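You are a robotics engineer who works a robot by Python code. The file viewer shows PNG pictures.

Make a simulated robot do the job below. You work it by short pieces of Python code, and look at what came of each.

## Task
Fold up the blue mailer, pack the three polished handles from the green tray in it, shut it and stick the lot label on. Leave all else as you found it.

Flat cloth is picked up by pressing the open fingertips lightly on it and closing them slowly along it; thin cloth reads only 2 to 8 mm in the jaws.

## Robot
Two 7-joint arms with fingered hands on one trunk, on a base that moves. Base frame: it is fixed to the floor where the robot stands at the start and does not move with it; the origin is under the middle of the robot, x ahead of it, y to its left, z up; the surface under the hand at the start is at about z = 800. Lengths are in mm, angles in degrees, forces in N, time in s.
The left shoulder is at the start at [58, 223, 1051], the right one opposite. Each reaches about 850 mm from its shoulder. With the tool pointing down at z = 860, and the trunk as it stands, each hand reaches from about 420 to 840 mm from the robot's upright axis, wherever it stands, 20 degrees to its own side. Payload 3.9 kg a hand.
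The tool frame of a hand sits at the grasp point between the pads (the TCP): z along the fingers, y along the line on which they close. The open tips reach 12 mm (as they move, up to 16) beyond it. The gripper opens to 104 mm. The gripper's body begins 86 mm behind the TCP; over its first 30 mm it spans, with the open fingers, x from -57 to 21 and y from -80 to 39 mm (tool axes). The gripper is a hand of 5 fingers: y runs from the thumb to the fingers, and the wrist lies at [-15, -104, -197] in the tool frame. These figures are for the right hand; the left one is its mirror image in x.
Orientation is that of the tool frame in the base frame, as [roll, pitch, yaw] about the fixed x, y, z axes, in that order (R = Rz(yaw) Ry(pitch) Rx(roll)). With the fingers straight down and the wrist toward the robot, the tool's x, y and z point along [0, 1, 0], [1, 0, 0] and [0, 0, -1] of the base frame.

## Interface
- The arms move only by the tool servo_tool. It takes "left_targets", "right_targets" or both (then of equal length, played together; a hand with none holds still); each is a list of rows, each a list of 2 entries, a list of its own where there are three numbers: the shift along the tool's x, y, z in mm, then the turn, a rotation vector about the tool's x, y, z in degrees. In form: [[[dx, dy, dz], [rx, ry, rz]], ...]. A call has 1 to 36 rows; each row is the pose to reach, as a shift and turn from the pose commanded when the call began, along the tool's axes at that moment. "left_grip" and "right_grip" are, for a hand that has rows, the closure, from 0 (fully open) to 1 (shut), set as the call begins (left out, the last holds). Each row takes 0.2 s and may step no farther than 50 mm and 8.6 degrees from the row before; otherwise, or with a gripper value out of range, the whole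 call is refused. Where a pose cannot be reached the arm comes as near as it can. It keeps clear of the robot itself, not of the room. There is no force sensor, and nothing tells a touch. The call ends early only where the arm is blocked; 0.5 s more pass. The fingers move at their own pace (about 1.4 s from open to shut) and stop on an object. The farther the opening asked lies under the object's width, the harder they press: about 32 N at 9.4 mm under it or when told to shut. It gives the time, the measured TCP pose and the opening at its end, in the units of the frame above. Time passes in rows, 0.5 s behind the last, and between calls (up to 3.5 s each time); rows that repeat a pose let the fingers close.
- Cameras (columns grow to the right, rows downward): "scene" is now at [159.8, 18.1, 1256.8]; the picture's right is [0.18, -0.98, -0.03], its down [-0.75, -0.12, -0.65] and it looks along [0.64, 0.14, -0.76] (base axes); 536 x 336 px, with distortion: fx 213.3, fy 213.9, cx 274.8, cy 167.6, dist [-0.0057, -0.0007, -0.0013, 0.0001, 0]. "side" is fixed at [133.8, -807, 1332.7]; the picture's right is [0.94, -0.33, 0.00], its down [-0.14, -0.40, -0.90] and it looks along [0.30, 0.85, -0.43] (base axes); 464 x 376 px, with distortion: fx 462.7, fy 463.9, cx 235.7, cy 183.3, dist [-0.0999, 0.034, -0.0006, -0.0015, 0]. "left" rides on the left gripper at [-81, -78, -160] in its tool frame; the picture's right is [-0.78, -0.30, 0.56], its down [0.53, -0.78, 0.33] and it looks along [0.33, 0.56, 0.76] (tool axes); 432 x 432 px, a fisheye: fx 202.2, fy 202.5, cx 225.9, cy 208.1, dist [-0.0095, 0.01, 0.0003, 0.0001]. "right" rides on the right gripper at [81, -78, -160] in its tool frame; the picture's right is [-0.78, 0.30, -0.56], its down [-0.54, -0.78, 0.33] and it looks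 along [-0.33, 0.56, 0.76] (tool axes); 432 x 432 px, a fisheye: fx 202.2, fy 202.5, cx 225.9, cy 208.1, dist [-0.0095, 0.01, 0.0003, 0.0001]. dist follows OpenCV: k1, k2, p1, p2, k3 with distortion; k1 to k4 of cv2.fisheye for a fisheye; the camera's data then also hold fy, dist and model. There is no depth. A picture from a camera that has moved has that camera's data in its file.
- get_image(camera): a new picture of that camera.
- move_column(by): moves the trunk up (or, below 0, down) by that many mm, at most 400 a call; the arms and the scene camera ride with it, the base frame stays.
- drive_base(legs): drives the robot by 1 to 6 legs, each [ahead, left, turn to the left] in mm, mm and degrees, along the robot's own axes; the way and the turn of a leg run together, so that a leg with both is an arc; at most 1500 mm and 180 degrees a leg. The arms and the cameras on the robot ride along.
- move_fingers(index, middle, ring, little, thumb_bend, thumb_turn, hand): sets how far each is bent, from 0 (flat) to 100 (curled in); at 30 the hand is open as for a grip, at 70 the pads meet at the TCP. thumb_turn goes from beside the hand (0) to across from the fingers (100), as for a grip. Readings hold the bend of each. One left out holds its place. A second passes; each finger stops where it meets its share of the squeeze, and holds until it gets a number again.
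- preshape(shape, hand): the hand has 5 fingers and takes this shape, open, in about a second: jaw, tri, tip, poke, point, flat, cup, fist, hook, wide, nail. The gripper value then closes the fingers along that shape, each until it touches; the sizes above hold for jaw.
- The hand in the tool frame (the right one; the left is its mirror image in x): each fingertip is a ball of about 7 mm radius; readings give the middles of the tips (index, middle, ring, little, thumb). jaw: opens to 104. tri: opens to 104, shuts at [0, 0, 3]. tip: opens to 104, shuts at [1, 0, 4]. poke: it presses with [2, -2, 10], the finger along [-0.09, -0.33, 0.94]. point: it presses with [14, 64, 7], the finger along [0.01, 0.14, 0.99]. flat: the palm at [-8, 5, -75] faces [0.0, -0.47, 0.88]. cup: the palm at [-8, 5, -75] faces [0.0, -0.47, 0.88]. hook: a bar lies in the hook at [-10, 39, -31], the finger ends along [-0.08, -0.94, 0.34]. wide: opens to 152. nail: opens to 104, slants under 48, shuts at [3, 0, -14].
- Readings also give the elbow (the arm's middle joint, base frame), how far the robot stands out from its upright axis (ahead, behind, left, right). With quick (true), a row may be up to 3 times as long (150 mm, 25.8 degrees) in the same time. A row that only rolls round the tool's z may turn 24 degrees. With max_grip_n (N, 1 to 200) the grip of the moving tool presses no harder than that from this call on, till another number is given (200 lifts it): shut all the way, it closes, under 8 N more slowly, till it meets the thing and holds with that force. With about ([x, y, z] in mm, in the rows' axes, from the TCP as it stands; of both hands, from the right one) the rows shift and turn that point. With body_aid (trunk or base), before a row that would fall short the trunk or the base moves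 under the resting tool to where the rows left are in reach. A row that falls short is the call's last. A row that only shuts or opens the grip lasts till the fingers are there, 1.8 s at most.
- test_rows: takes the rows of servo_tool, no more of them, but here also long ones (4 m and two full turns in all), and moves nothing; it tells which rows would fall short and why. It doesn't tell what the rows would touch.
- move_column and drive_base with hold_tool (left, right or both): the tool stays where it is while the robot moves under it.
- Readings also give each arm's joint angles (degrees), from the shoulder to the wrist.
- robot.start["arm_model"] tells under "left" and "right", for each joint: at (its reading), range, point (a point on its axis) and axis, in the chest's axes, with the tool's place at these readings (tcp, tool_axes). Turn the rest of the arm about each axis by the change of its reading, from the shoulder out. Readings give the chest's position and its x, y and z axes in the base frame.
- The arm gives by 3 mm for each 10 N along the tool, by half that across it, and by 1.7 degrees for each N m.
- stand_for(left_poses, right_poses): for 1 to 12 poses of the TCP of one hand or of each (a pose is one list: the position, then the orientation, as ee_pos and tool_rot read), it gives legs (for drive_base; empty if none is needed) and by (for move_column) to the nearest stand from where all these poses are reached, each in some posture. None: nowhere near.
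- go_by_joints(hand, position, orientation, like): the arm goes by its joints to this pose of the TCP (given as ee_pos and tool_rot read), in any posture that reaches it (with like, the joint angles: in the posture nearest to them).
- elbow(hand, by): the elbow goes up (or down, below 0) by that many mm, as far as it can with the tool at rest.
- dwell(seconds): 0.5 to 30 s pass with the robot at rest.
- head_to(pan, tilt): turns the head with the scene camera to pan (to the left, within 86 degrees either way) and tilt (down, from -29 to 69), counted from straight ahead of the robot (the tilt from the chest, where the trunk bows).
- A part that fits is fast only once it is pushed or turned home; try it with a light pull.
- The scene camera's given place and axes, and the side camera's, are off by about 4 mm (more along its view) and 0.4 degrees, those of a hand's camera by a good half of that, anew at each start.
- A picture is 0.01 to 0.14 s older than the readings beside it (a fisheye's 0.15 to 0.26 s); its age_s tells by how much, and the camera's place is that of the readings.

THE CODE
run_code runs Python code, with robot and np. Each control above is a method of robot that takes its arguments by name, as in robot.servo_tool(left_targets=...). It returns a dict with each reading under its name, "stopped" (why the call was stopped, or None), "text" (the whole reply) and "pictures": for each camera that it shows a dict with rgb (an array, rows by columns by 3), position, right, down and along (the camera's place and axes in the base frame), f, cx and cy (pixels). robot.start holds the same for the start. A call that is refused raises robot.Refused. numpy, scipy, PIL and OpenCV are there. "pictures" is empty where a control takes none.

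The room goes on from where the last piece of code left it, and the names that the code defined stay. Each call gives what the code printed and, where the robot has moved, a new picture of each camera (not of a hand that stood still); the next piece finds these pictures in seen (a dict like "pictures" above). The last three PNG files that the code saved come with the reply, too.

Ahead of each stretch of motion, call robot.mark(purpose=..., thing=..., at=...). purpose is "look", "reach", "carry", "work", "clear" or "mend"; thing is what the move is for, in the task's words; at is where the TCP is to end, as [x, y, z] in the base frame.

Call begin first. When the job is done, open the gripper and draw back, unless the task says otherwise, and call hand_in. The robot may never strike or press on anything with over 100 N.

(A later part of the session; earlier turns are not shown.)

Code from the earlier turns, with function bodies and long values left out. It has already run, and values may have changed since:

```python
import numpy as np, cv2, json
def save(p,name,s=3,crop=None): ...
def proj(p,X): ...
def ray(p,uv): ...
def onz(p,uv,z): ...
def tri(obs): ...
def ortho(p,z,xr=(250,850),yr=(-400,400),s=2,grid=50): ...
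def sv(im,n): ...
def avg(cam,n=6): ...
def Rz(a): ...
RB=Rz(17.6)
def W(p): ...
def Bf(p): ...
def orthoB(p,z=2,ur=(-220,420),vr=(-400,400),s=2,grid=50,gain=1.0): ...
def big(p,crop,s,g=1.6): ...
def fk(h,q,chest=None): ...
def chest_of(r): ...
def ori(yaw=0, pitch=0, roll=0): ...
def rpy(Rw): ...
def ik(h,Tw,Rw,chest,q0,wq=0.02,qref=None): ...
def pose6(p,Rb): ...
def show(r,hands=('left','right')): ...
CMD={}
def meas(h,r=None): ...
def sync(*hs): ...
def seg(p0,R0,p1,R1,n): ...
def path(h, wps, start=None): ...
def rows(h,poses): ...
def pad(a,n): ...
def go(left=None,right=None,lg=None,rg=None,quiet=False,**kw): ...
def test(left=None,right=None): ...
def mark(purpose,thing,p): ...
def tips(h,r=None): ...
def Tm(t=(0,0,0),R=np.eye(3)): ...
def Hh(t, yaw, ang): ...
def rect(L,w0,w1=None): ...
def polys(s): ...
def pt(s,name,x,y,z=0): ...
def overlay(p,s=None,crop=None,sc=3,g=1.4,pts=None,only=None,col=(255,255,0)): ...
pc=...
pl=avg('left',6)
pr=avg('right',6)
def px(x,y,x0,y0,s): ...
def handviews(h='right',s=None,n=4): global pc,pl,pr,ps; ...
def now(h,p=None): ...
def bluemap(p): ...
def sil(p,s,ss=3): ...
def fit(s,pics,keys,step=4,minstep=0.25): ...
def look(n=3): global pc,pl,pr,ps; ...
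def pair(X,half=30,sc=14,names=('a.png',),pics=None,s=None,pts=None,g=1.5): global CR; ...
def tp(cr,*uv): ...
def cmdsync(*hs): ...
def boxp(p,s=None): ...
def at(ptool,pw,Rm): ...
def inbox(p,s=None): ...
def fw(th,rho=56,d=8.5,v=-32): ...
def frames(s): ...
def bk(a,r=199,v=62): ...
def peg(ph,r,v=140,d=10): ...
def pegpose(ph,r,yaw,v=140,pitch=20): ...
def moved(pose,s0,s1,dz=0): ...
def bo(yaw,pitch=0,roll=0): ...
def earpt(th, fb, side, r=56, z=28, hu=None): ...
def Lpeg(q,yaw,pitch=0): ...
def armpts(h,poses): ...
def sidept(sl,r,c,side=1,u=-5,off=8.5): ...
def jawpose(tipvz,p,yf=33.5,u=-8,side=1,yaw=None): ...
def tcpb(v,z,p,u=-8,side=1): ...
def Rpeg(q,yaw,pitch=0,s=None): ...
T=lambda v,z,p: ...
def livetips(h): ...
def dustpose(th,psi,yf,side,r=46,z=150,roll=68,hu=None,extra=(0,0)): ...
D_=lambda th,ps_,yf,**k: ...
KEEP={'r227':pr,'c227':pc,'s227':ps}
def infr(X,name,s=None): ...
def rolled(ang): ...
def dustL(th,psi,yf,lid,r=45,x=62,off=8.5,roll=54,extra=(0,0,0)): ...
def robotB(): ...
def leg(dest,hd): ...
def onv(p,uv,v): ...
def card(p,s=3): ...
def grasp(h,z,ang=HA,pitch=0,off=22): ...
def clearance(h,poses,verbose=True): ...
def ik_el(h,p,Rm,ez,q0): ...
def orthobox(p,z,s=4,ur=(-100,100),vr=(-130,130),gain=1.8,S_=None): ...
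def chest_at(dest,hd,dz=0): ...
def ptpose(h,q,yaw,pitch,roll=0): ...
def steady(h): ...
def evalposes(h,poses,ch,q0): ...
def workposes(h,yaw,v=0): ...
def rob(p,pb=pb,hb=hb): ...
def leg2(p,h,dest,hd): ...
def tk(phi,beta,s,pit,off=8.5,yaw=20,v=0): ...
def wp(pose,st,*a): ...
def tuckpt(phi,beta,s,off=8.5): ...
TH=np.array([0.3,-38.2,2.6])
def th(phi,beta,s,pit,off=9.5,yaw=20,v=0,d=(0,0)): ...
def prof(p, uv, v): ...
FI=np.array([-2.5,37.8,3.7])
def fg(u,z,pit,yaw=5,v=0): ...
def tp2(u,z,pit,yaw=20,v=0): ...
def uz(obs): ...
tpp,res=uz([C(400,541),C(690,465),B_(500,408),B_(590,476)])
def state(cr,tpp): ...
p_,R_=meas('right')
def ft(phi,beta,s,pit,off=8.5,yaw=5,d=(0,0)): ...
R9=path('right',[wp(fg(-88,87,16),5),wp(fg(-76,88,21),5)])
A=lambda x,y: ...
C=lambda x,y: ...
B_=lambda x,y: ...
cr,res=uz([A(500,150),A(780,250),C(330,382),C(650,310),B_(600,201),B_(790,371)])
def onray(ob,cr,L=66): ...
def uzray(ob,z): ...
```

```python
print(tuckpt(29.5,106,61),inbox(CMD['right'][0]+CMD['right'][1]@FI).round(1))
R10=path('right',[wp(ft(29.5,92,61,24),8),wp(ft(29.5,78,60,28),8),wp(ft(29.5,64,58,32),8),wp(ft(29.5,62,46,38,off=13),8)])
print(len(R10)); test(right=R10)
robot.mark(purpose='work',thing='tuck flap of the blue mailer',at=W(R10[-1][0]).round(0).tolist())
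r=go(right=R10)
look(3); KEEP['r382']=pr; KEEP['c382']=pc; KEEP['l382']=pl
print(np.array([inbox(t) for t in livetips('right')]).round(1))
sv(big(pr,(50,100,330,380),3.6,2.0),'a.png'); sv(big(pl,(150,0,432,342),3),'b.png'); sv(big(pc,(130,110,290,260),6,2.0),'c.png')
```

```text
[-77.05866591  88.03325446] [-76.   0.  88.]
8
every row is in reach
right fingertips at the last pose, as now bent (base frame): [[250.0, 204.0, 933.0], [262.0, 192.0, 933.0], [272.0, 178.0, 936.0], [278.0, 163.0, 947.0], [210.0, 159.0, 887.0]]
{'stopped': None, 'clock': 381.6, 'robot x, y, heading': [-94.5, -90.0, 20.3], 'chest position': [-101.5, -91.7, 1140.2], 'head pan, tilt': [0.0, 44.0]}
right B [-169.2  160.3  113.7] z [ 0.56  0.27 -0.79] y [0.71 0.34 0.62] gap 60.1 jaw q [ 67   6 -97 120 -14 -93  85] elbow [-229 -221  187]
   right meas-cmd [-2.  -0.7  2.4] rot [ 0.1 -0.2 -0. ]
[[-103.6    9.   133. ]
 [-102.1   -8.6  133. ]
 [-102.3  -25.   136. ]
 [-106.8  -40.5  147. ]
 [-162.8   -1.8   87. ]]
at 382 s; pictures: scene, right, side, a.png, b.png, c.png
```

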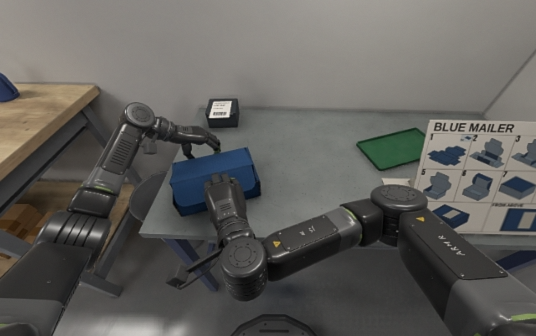

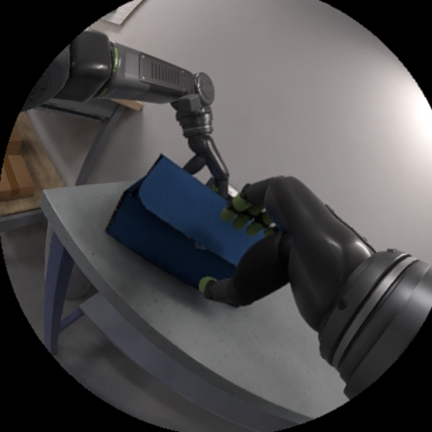

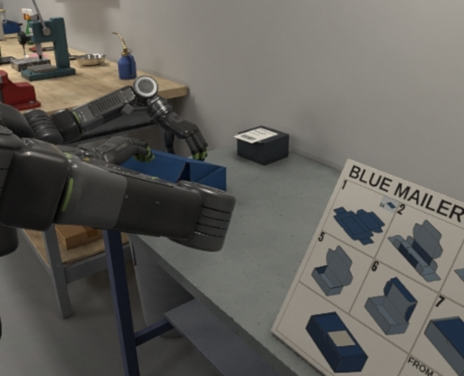

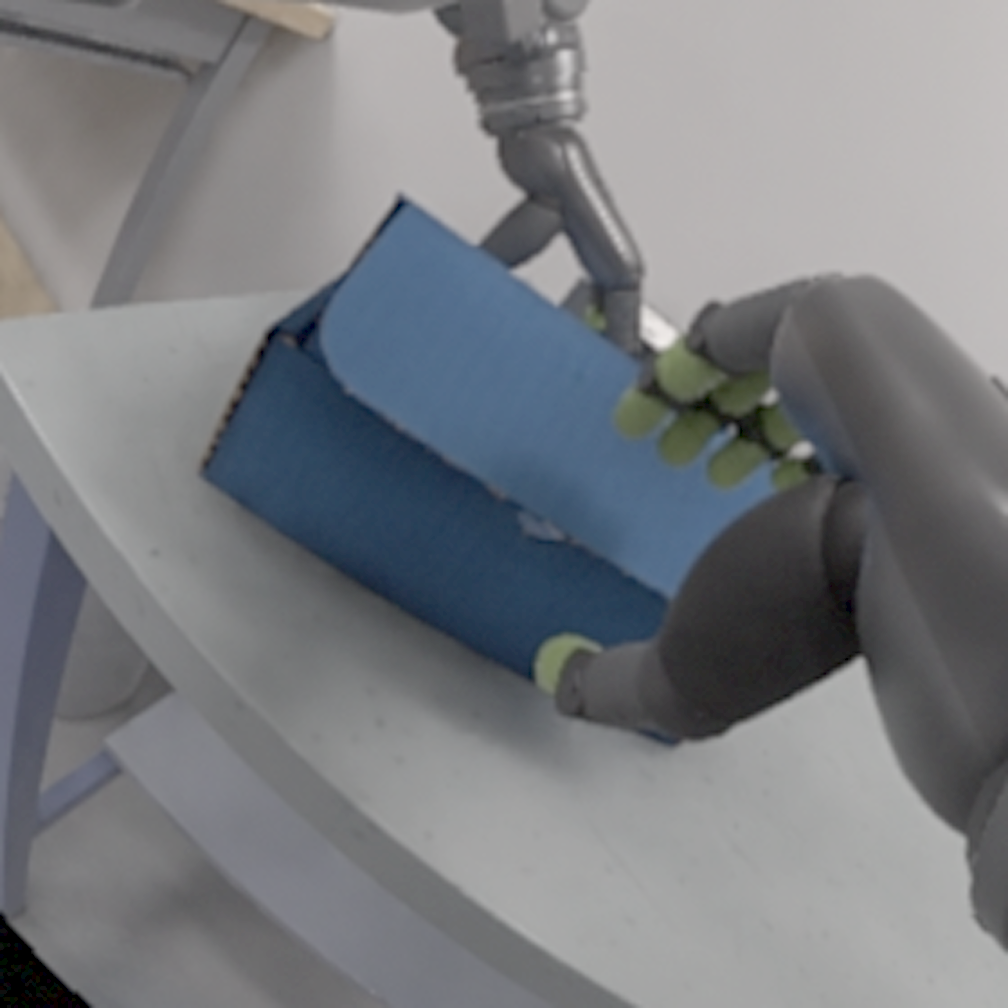

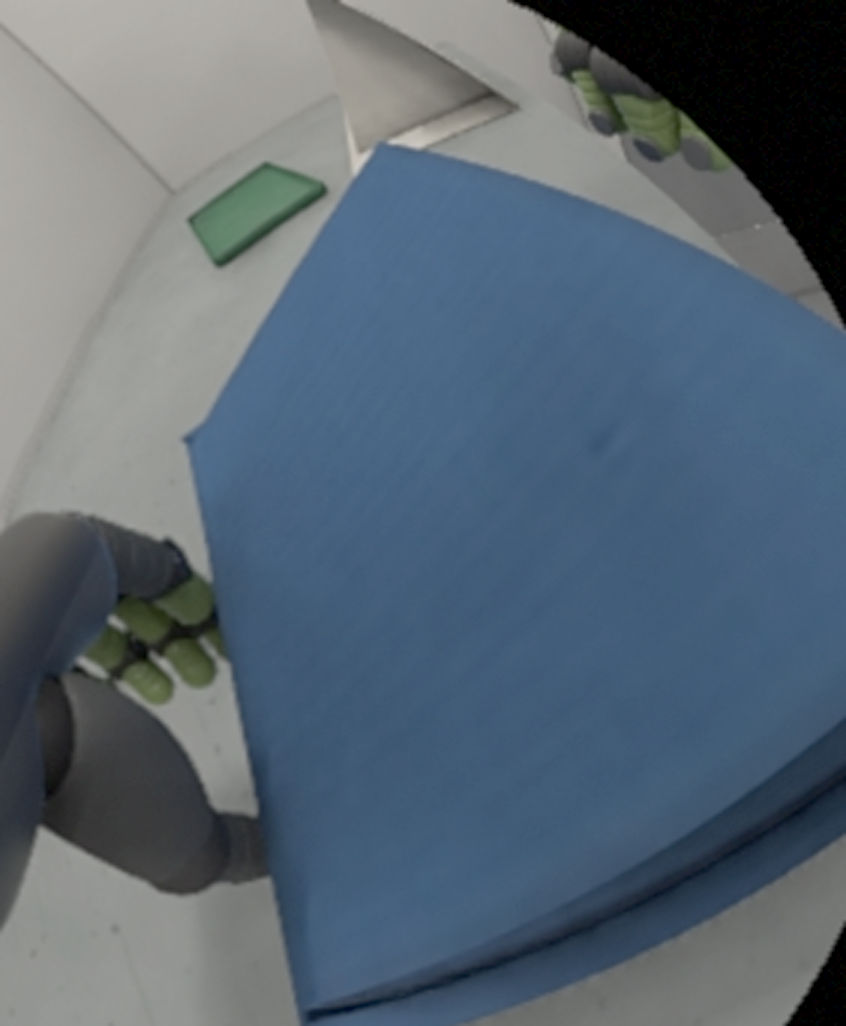

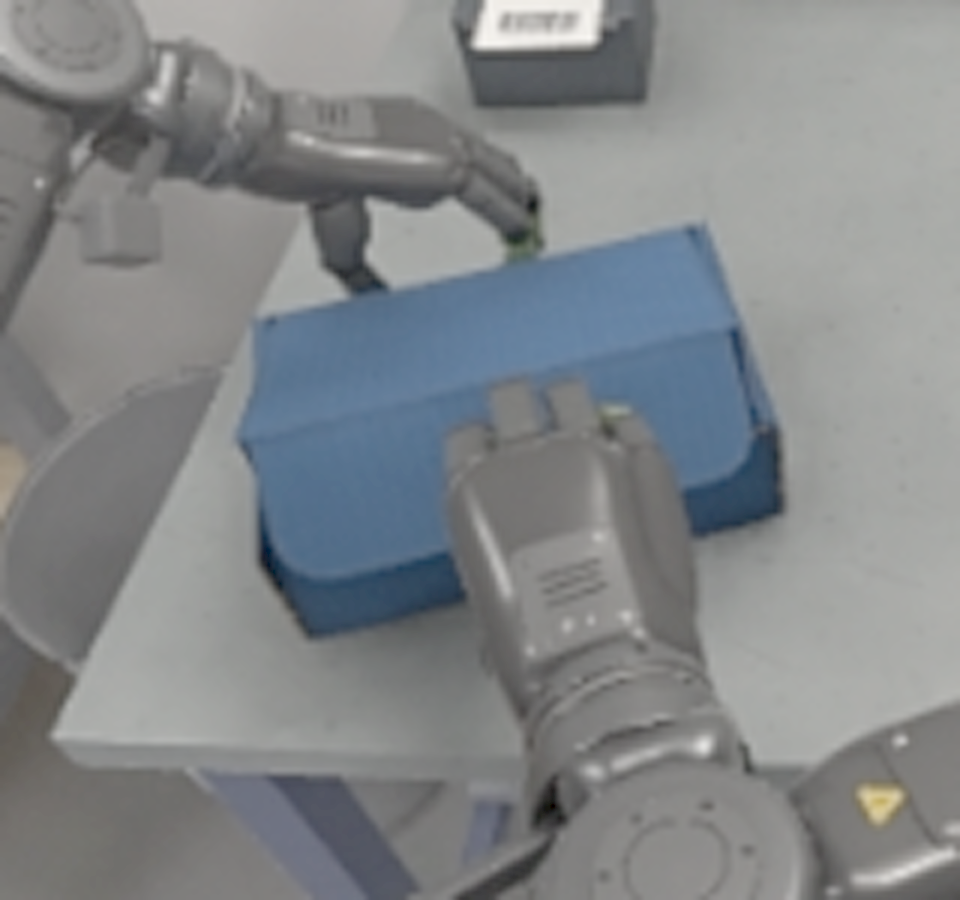

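```python
A=lambda x,y:(pl,px(x,y,150,0,3)); C=lambda x,y:(pc,px(x,y,130,110,6)); B_=lambda x,y:(pr,px(x,y,50,100,3.6))
cr,res=uz([A(500,170),A(780,289),C(330,420),C(650,345),B_(480,247),B_(580,322)]); print('crease',cr,res)
for ob in (C(400,568),C(700,486),B_(400,425),B_(620,567)): t=onray(ob,cr); print(t)
print('tip',uz([C(400,568),C(700,486),B_(400,425),B_(620,567)]))
state(cr,onray(B_(400,425),cr)[-1]); state(cr,onray(C(400,568),cr)[-1])
```

```text
crease [-63.5 132.5] [-0.8, 0.5, 0.7, -0.2, -0.5, -0.1]
None
[array([-123.5,  105.1]), array([-107.3,   83.2])]
[array([-112.6,   88.4]), array([-73.3,  67.2])]
[array([-113.5,   89.4]), array([-71.6,  67. ])]
tip (array([-113.3,   89.1]), [1.3, -1.3, 0.3, -0.2])
phi 23.1 theta -81.5 beta 104.6 len 66.0 151.7
Traceback (most recent call last):
  File "code179", line 5, in <module>
    state(cr,onray(B_(400,425),cr)[-1]); state(cr,onray(C(400,568),cr)[-1])
                                                  ~~~~~~~~~~~~~~~~~~~~^^^^
TypeError: 'NoneType' object is not subscriptable
at 382 s; pictures: none, as the robot has not moved
```

```python
D=(2.5,-1.0)
R11=path('right',[wp(tp2(-138,116,40,10),22),wp(th(23,64,52,42,off=17,yaw=15,d=D),14),wp(th(23,68,52,42,yaw=15,d=D),6),wp(th(23,80,50.5,42,yaw=15,d=D),5),wp(th(24.5,89,49.5,42,yaw=15,d=D),5),wp(th(27.5,97,48.5,42,yaw=15,d=D),5),wp(th(29.5,103,48,42,yaw=15,d=D),5),wp(th(29,107,47.5,42,yaw=15,d=D),5)])
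print(len(R11)); test(right=R11)
for p_,R_ in R11: print(inbox(p_+R_@TH).round(1),end=' ')
robot.mark(purpose='work',thing='tuck flap of the blue mailer',at=W(R11[-1][0]).round(0).tolist())
r=go(right=R11)
look(3); KEEP['r386']=pr; KEEP['c386']=pc; KEEP['l386']=pl
print(np.array([inbox(t) for t in livetips('right')]).round(1))
sv(big(pr,(50,100,330,380),3.6,2.0),'a.png'); sv(big(pl,(150,0,432,342),3),'b.png'); sv(big(pc,(130,110,290,260),6,2.0),'c.png')
```

```text
16
every row is in reach
right fingertips at the last pose, as now bent (base frame): [[308.0, 264.0, 950.0], [322.0, 254.0, 950.0], [334.0, 242.0, 953.0], [342.0, 228.0, 964.0], [279.0, 216.0, 900.0]]
[-149.5   -1.3  100.8] [-138.   -0.  116.] [-124.    -0.   111.9] [-110.     0.   107.8] [-106.5    0.   103.4] [-103.1    0.    99.1] [-100.4   -0.    96.7] [-97.7   0.   94.3] [-95.    0.   91.9] [-91.5  -0.   92. ] [-87.9  -0.   92.1] [-84.2   0.   94.9] [-80.4   0.   97.7] [-77.6   0.   99.3] [-74.8   0.  101. ] [-71.9  -0.   98.7] {'stopped': None, 'clock': 385.3, 'robot x, y, heading': [-94.5, -90.0, 20.3], 'chest position': [-102.0, -92.2, 1140.7], 'head pan, tilt': [0.0, 44.0]}
right B [-93.3 195.9 130.3] z [ 0.54  0.39 -0.75] y [0.61 0.43 0.66] gap 60.9 jaw q [ 73   9 -94 107 -10 -66  86] elbow [-214 -237  217]
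   right meas-cmd [-4.8 -1.7  4.1] rot [-0.1  0.5  0. ]
[[-2.10e+01  2.06e+01  1.50e+02]
 [-1.61e+01  4.10e+00  1.50e+02]
 [-1.40e+01 -1.27e+01  1.53e+02]
 [-1.63e+01 -2.87e+01  1.64e+02]
 [-7.40e+01 -1.00e-01  1.00e+02]]
at 385 s; pictures: scene, right, side, a.png, b.png, c.png
```

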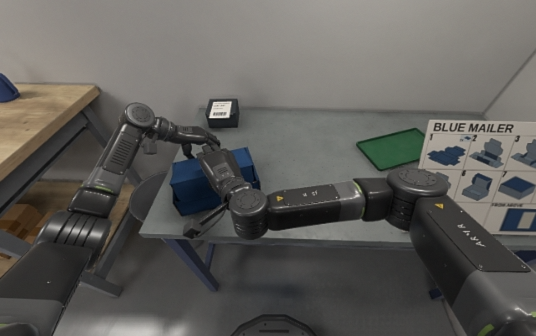

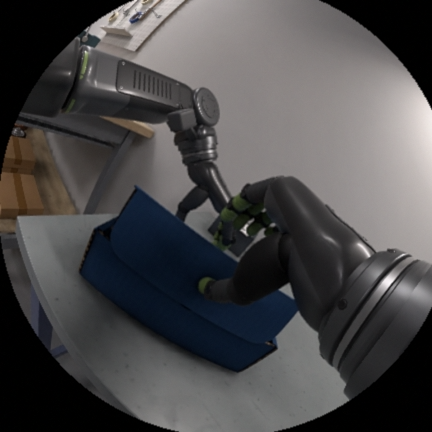

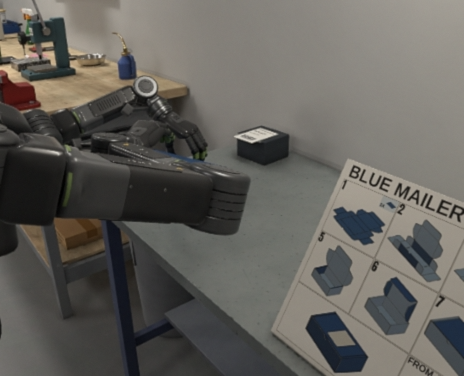

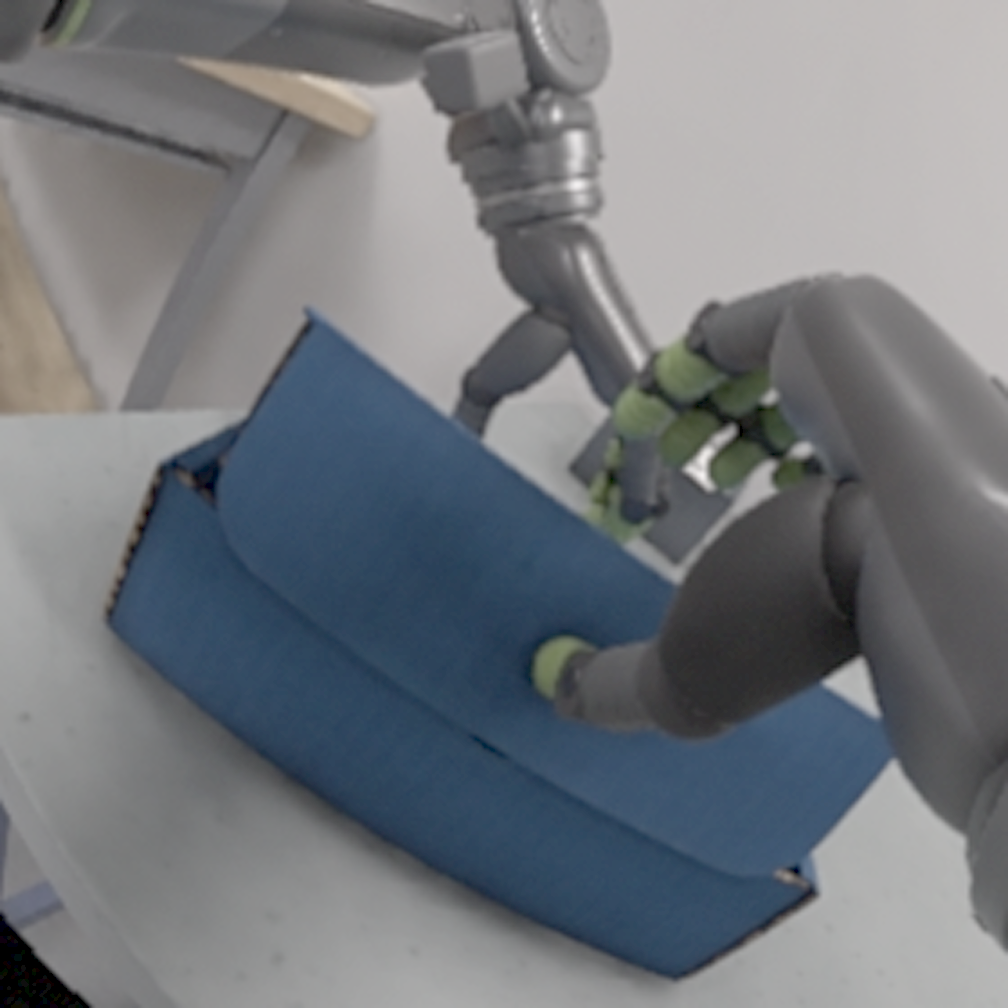

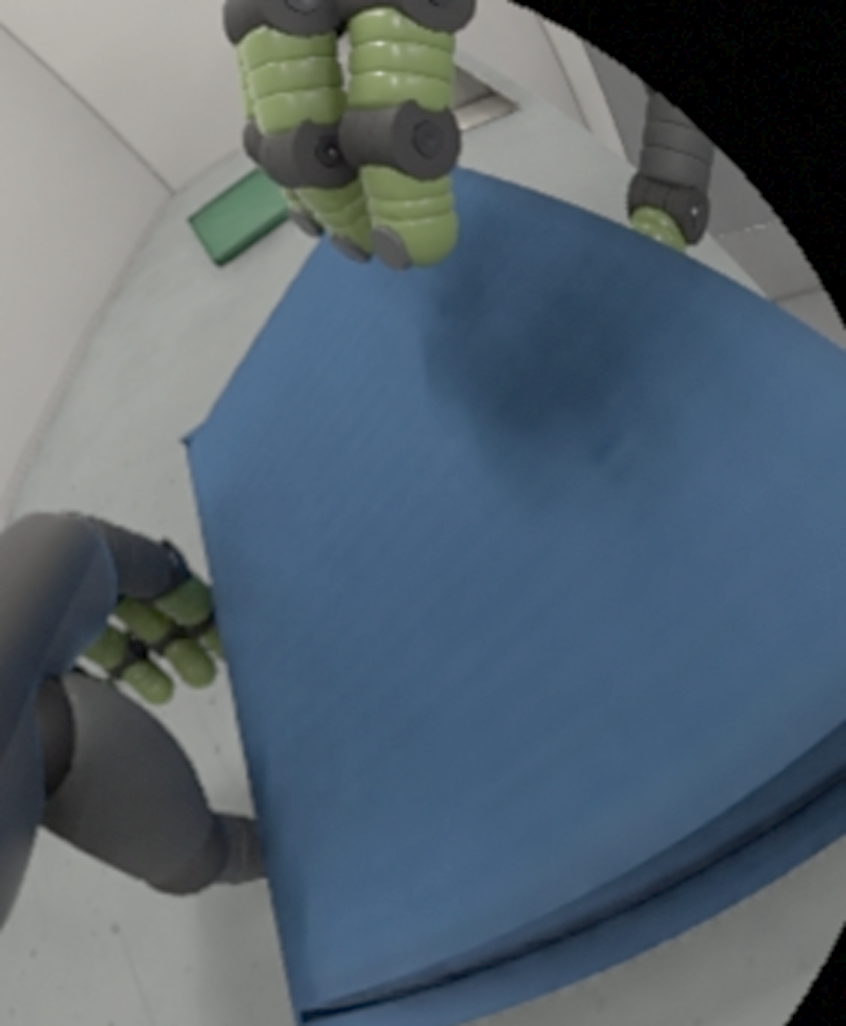

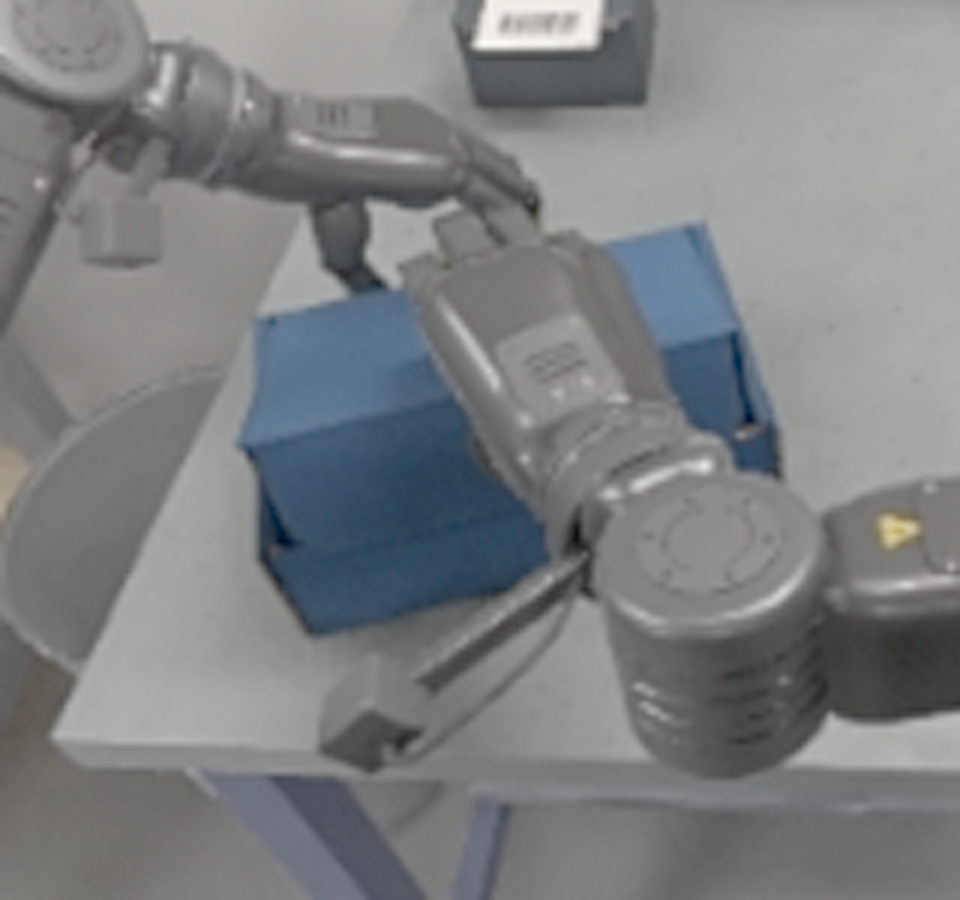

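```python
A=lambda x,y:(pl,px(x,y,150,0,3)); C=lambda x,y:(pc,px(x,y,130,110,6)); B_=lambda x,y:(pr,px(x,y,50,100,3.6))
cr,res=uz([A(500,180),A(780,305),C(330,424),C(700,341),B_(480,440),B_(640,558)]); print('crease',cr,res)
for ob in (C(400,542),B_(350,647),B_(640,830)): print(onray(ob,cr))
print('front bottom',[uzray(ob,0) for ob in [B_(200,706),B_(600,953),C(350,626)]])
def toolpt(ob,pose,x):
    p,uv=ob; o=pose[1].T@(Bf(p['position'])-pose[0]); d=pose[1].T@(Bf(p['position']+100*ray(p,uv))-pose[0])-o; return (o+d*(x-o[0])/d[0]).round(1)
pose=meas('right')
print('386 idx DIP',toolpt(A(428,138),pose,16),'ball',toolpt(A(418,235),pose,6),'PIP',toolpt(A(438,-12),pose,18))
def pose_from_cam(p):
    Rc=np.array([p['right'],p['down'],p['along']]).T; R0=np.array([pr['right'],pr['down'],pr['along']]).T
    Rr=RB.T@Rc@R0.T@RB; return Bf(p['position'])+Rr@(pose[0]-Bf(pr['position'])), Rr@pose[1]
po=pose_from_cam(KEEP['r369']); A9=lambda x,y:(KEEP['l369'],px(x,y,150,0,3))
print('369 idx DIP',toolpt(A9(708,272),po,16),'ball',toolpt(A9(674,340),po,6),'mid DIP',toolpt(A9(618,262),po,-1),'mid PIP',toolpt(A9(617,122),po,0),'idx PIP',toolpt(A9(725,160),po,18))
po=pose_from_cam(KEEP['r380']); A9=lambda x,y:(KEEP['l380'],px(x,y,150,0,3))
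print('380 idx PIP',toolpt(A9(709,183),po,18),'mid PIP',toolpt(A9(612,165),po,0))
sv(big(pl,(210,0,400,120),5),'a.png')
```

```text
crease [-63.5 129. ] [-1.0, 0.9, -0.3, 0.3, 0.1, -0.2]
[array([-129.4,  125.6]), array([-84.3,  66.4])]
[array([-124.3,  103.2]), array([-81.5,  65.5])]
[array([-124.8,  104.6]), array([-79.4,  64.9])]
front bottom [array([-79.1,  75.9,   0. ]), array([-77.7, -82.3,   0. ]), array([-75.7, 100. ,   0. ])]
386 idx DIP [16.  43.2 -8.7] ball [ 6.  36.   7.1] PIP [ 18.   44.5 -33.4]
369 idx DIP [ 16.   35.1 -11.1] ball [ 6.  25.   5.7] mid DIP [-1.  45.1 -7.3] mid PIP [  0.   53.2 -36.9] idx PIP [ 18.   38.7 -35.5]
380 idx PIP [ 18.   44.1 -34. ] mid PIP [  0.   56.1 -34.5]
at 385 s; pictures: a.png
```

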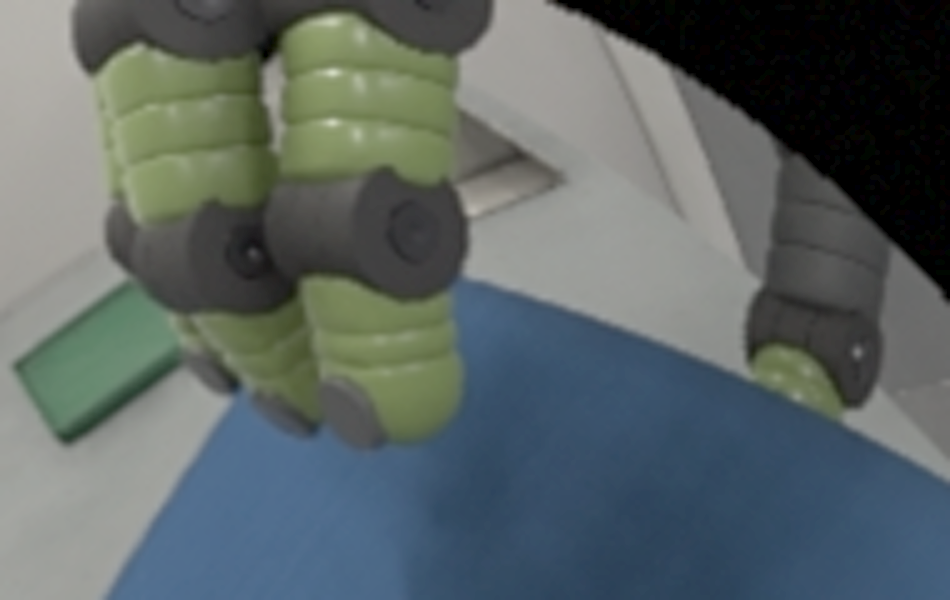

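```python
R12=path('right',[wp(tp2(-92,102,42,15),8),wp(tp2(-128,112,40,12),14),wp(fg(-128,135,34,5),24),wp(fg(-138,98,31,5),20),wp(fg(-130,78,30,5),12)])
test(right=R12+[fg(-77,82,30),fg(-88,84,0),fg(-90,60,-6)])
armpts('right',R12[::4]+[fg(-77,82,30),fg(-88,84,0),fg(-90,60,-6)])
robot.mark(purpose='mend',thing='tuck flap of the blue mailer',at=W(R12[-1][0]).round(0).tolist())
r=go(right=R12)
look(3); KEEP['r389']=pr; KEEP['c389']=pc; KEEP['l389']=pl
print(np.array([inbox(t) for t in livetips('right')]).round(1))
sv(big(pr,(50,70,330,350),3.6,2.0),'a.png'); sv(big(pl,(150,0,432,342),3),'b.png'); sv(big(pc,(130,110,290,260),6,2.0),'c.png')
```

```text
every row is in reach
right fingertips at the last pose, as now bent (base frame): [[258.0, 210.0, 861.0], [270.0, 198.0, 861.0], [282.0, 186.0, 865.0], [295.0, 177.0, 877.0], [207.0, 154.0, 870.0]]
[ 72   9 -94 107 -11 -66  86] err 0.0 elbow [-215. -238.  217.] wrist [-257.   62.  204.]
[ 72   9 -94 115 -10 -76  85] err 0.0 elbow [-216. -238.  214.] wrist [-294.   55.  217.]
[ 67   5 -96 124  -9 -98  84] err 0.0 elbow [-227. -215.  188.] wrist [-366.   53.  222.]
[  63    6 -100  119  -10  -93   87] err 0.0 elbow [-239. -222.  168.] wrist [-362.   55.  181.]
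[ 66   6 -96 111  -6 -85  85] err 0.0 elbow [-230. -219.  183.] wrist [-312.   73.  185.]
[ 70   0 -78 103  33 -93  68] err 0.0 elbow [-218. -188.  212.] wrist [-249.  104.  285.]
[ 69  -1 -78  98  38 -93  66] err 0.0 elbow [-221. -182.  206.] wrist [-231.  113.  275.]
{'stopped': None, 'clock': 388.6, 'robot x, y, heading': [-94.5, -89.9, 20.3], 'chest position': [-101.4, -91.1, 1139.4], 'head pan, tilt': [0.0, 44.0]}
right B [-199.3  149.2   62.7] z [ 0.45  0.22 -0.87] y [0.78 0.37 0.5 ] gap 60.2 jaw q [  63    6 -100  120  -10  -94   86] elbow [-239 -219  167]
   right meas-cmd [-2.1 -0.4  0.4] rot [ 0.  -0.1 -0. ]
[[-132.8    9.    79. ]
 [-132.1   -8.    79. ]
 [-131.5  -25.    83. ]
 [-134.6  -40.4   94. ]
 [-197.6   -2.5   42. ]]
at 389 s; pictures: scene, right, side, a.png, b.png, c.png
```

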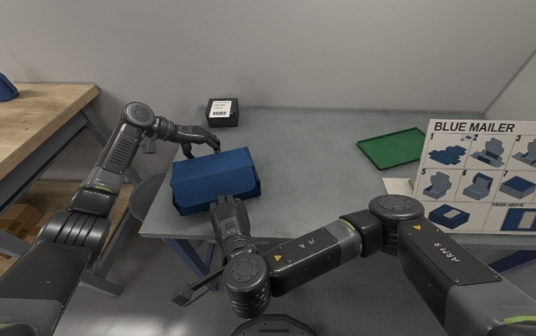

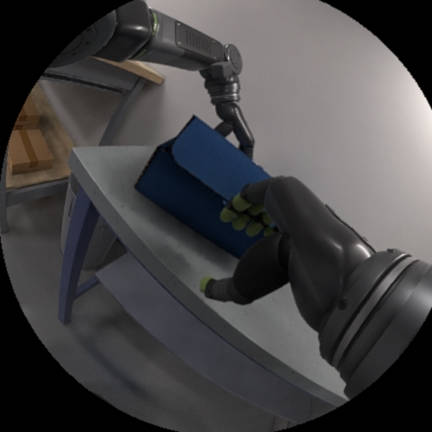

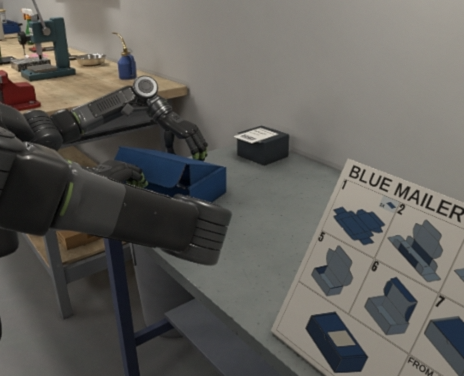

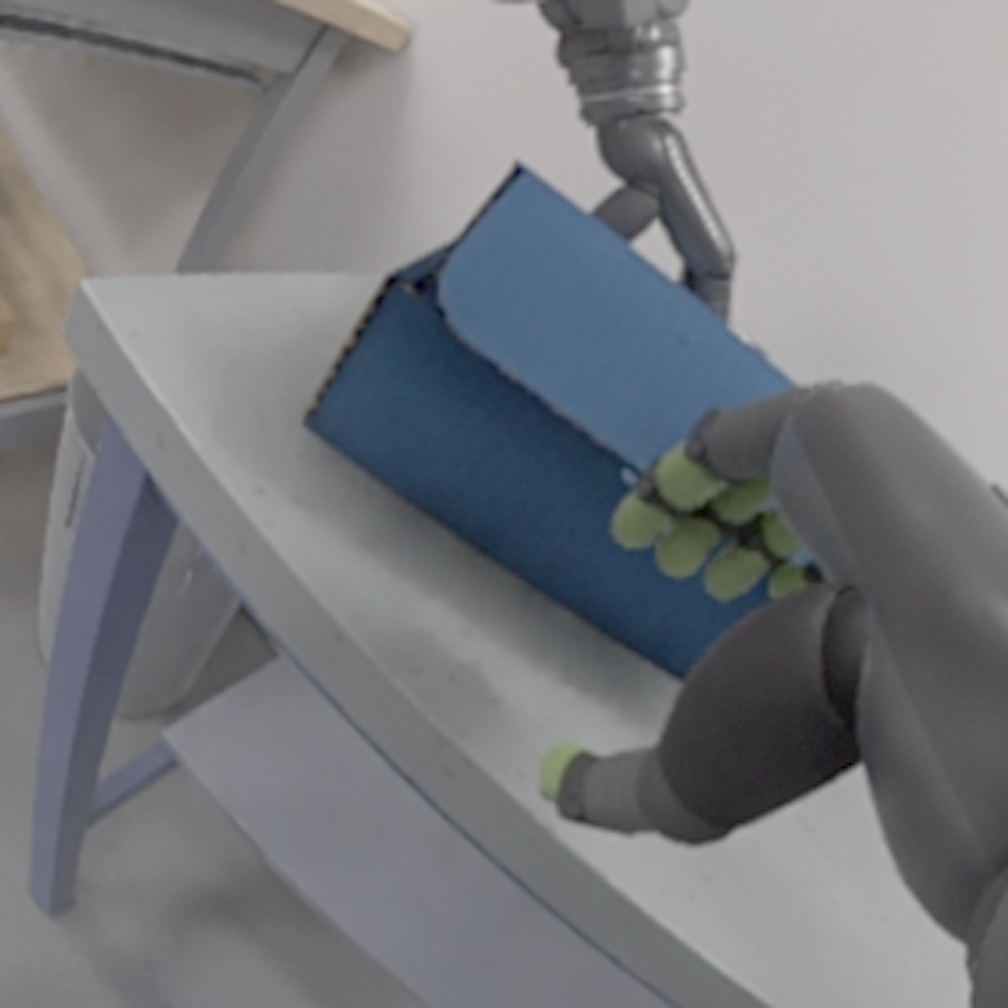

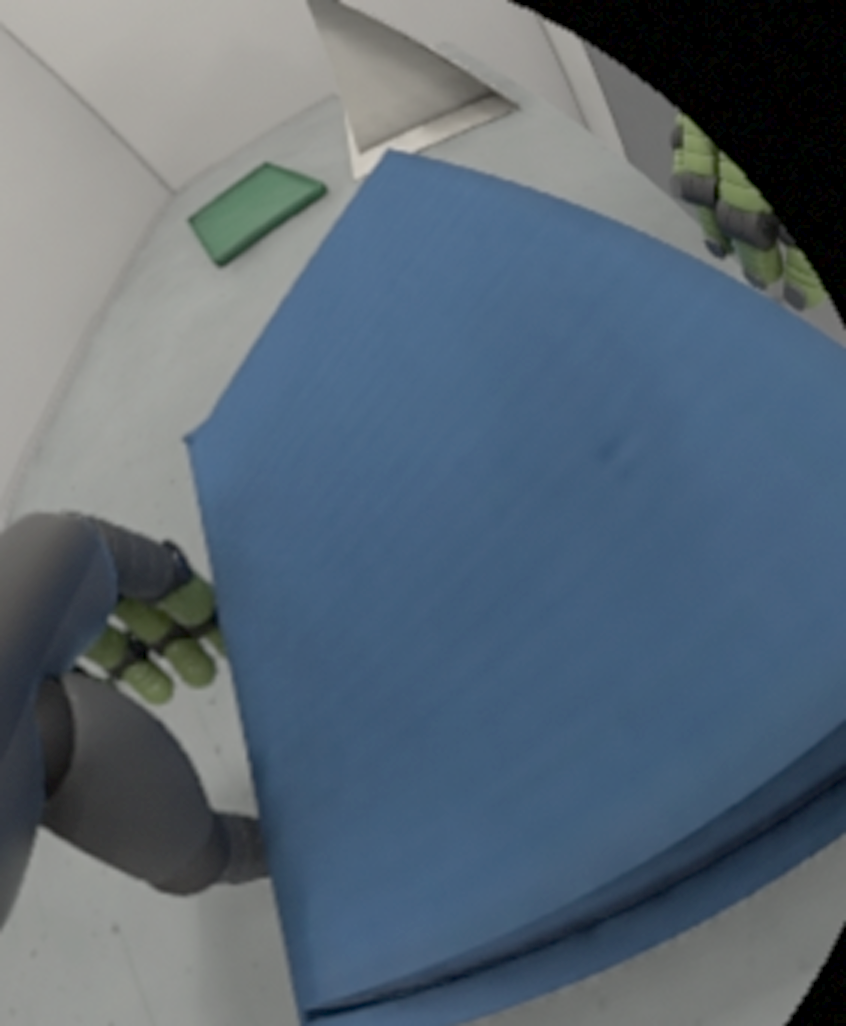

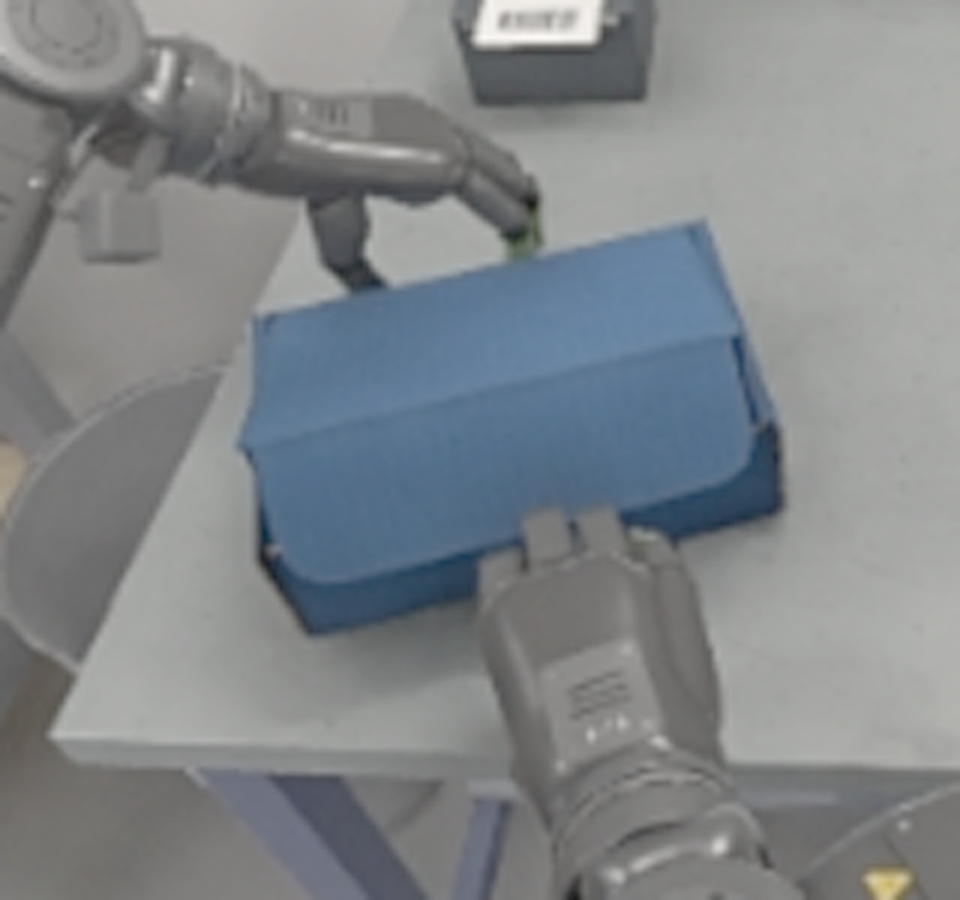

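```python
A=lambda x,y:(pl,px(x,y,150,0,3)); C=lambda x,y:(pc,px(x,y,130,110,6)); B_=lambda x,y:(pr,px(x,y,50,70,3.6))
cr,res=uz([A(500,178),A(780,304),C(330,426),C(700,340),B_(580,213),B_(670,283)]); print('crease',cr,res)
t,res=uz([C(400,573),C(700,489),B_(520,385),B_(600,441)]); print('tip',t,res, onray(B_(520,385),cr)); state(cr,t)
zt=onray(B_(520,385),cr)[0][1]; zb=zt-8.5; print('ball z',zb)
R13=path('right',[wp(fg(-121,zb-0.5,30),6),wp(fg(-108,zb+1.5,30),5),wp(fg(-92,81.5,29),5),wp(fg(-76,83,27),5)])
print(len(R13))
robot.mark(purpose='work',thing='tuck flap of the blue mailer',at=W(R13[-1][0]).round(0).tolist())
r=go(right=R13)
look(3); KEEP['r392']=pr; KEEP['c392']=pc; KEEP['l392']=pl
print(np.array([inbox(t) for t in livetips('right')]).round(1))
sv(big(pr,(50,70,330,350),3.6,2.0),'a.png'); sv(big(pl,(150,0,432,342),3),'b.png'); sv(big(pc,(130,110,290,260),6,2.0),'c.png')
```

```text
crease [-65.8 127.8] [0.2, 1.4, -0.7, -1.2, 1.4, 1.0]
tip [-109.6   79.5] [1.7, -1.7, 0.5, -0.5] [array([-110.6,   79.3]), array([-65.9,  61.8])]
phi 21.1 theta -47.8 beta 68.9 len 65.2 152.0
ball z 70.8
13
{'stopped': None, 'clock': 391.5, 'robot x, y, heading': [-94.5, -90.0, 20.3], 'chest position': [-102.3, -92.6, 1140.9], 'head pan, tilt': [0.0, 44.0]}
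right B [-150.4  167.5   70.3] z [ 0.42  0.19 -0.89] y [0.8  0.38 0.46] gap 60.2 jaw q [ 66   5 -94 112  -2 -87  83] elbow [-231 -218  187]
   right meas-cmd [-3.  -0.5  1.2] rot [-0.1 -0.4 -0.3]
[[ -79.4    9.2   84. ]
 [ -77.3   -7.7   84. ]
 [ -78.1  -24.9   88. ]
 [ -79.8  -40.   100. ]
 [-145.6   -2.5   51. ]]
at 392 s; pictures: scene, right, side, a.png, b.png, c.png
```

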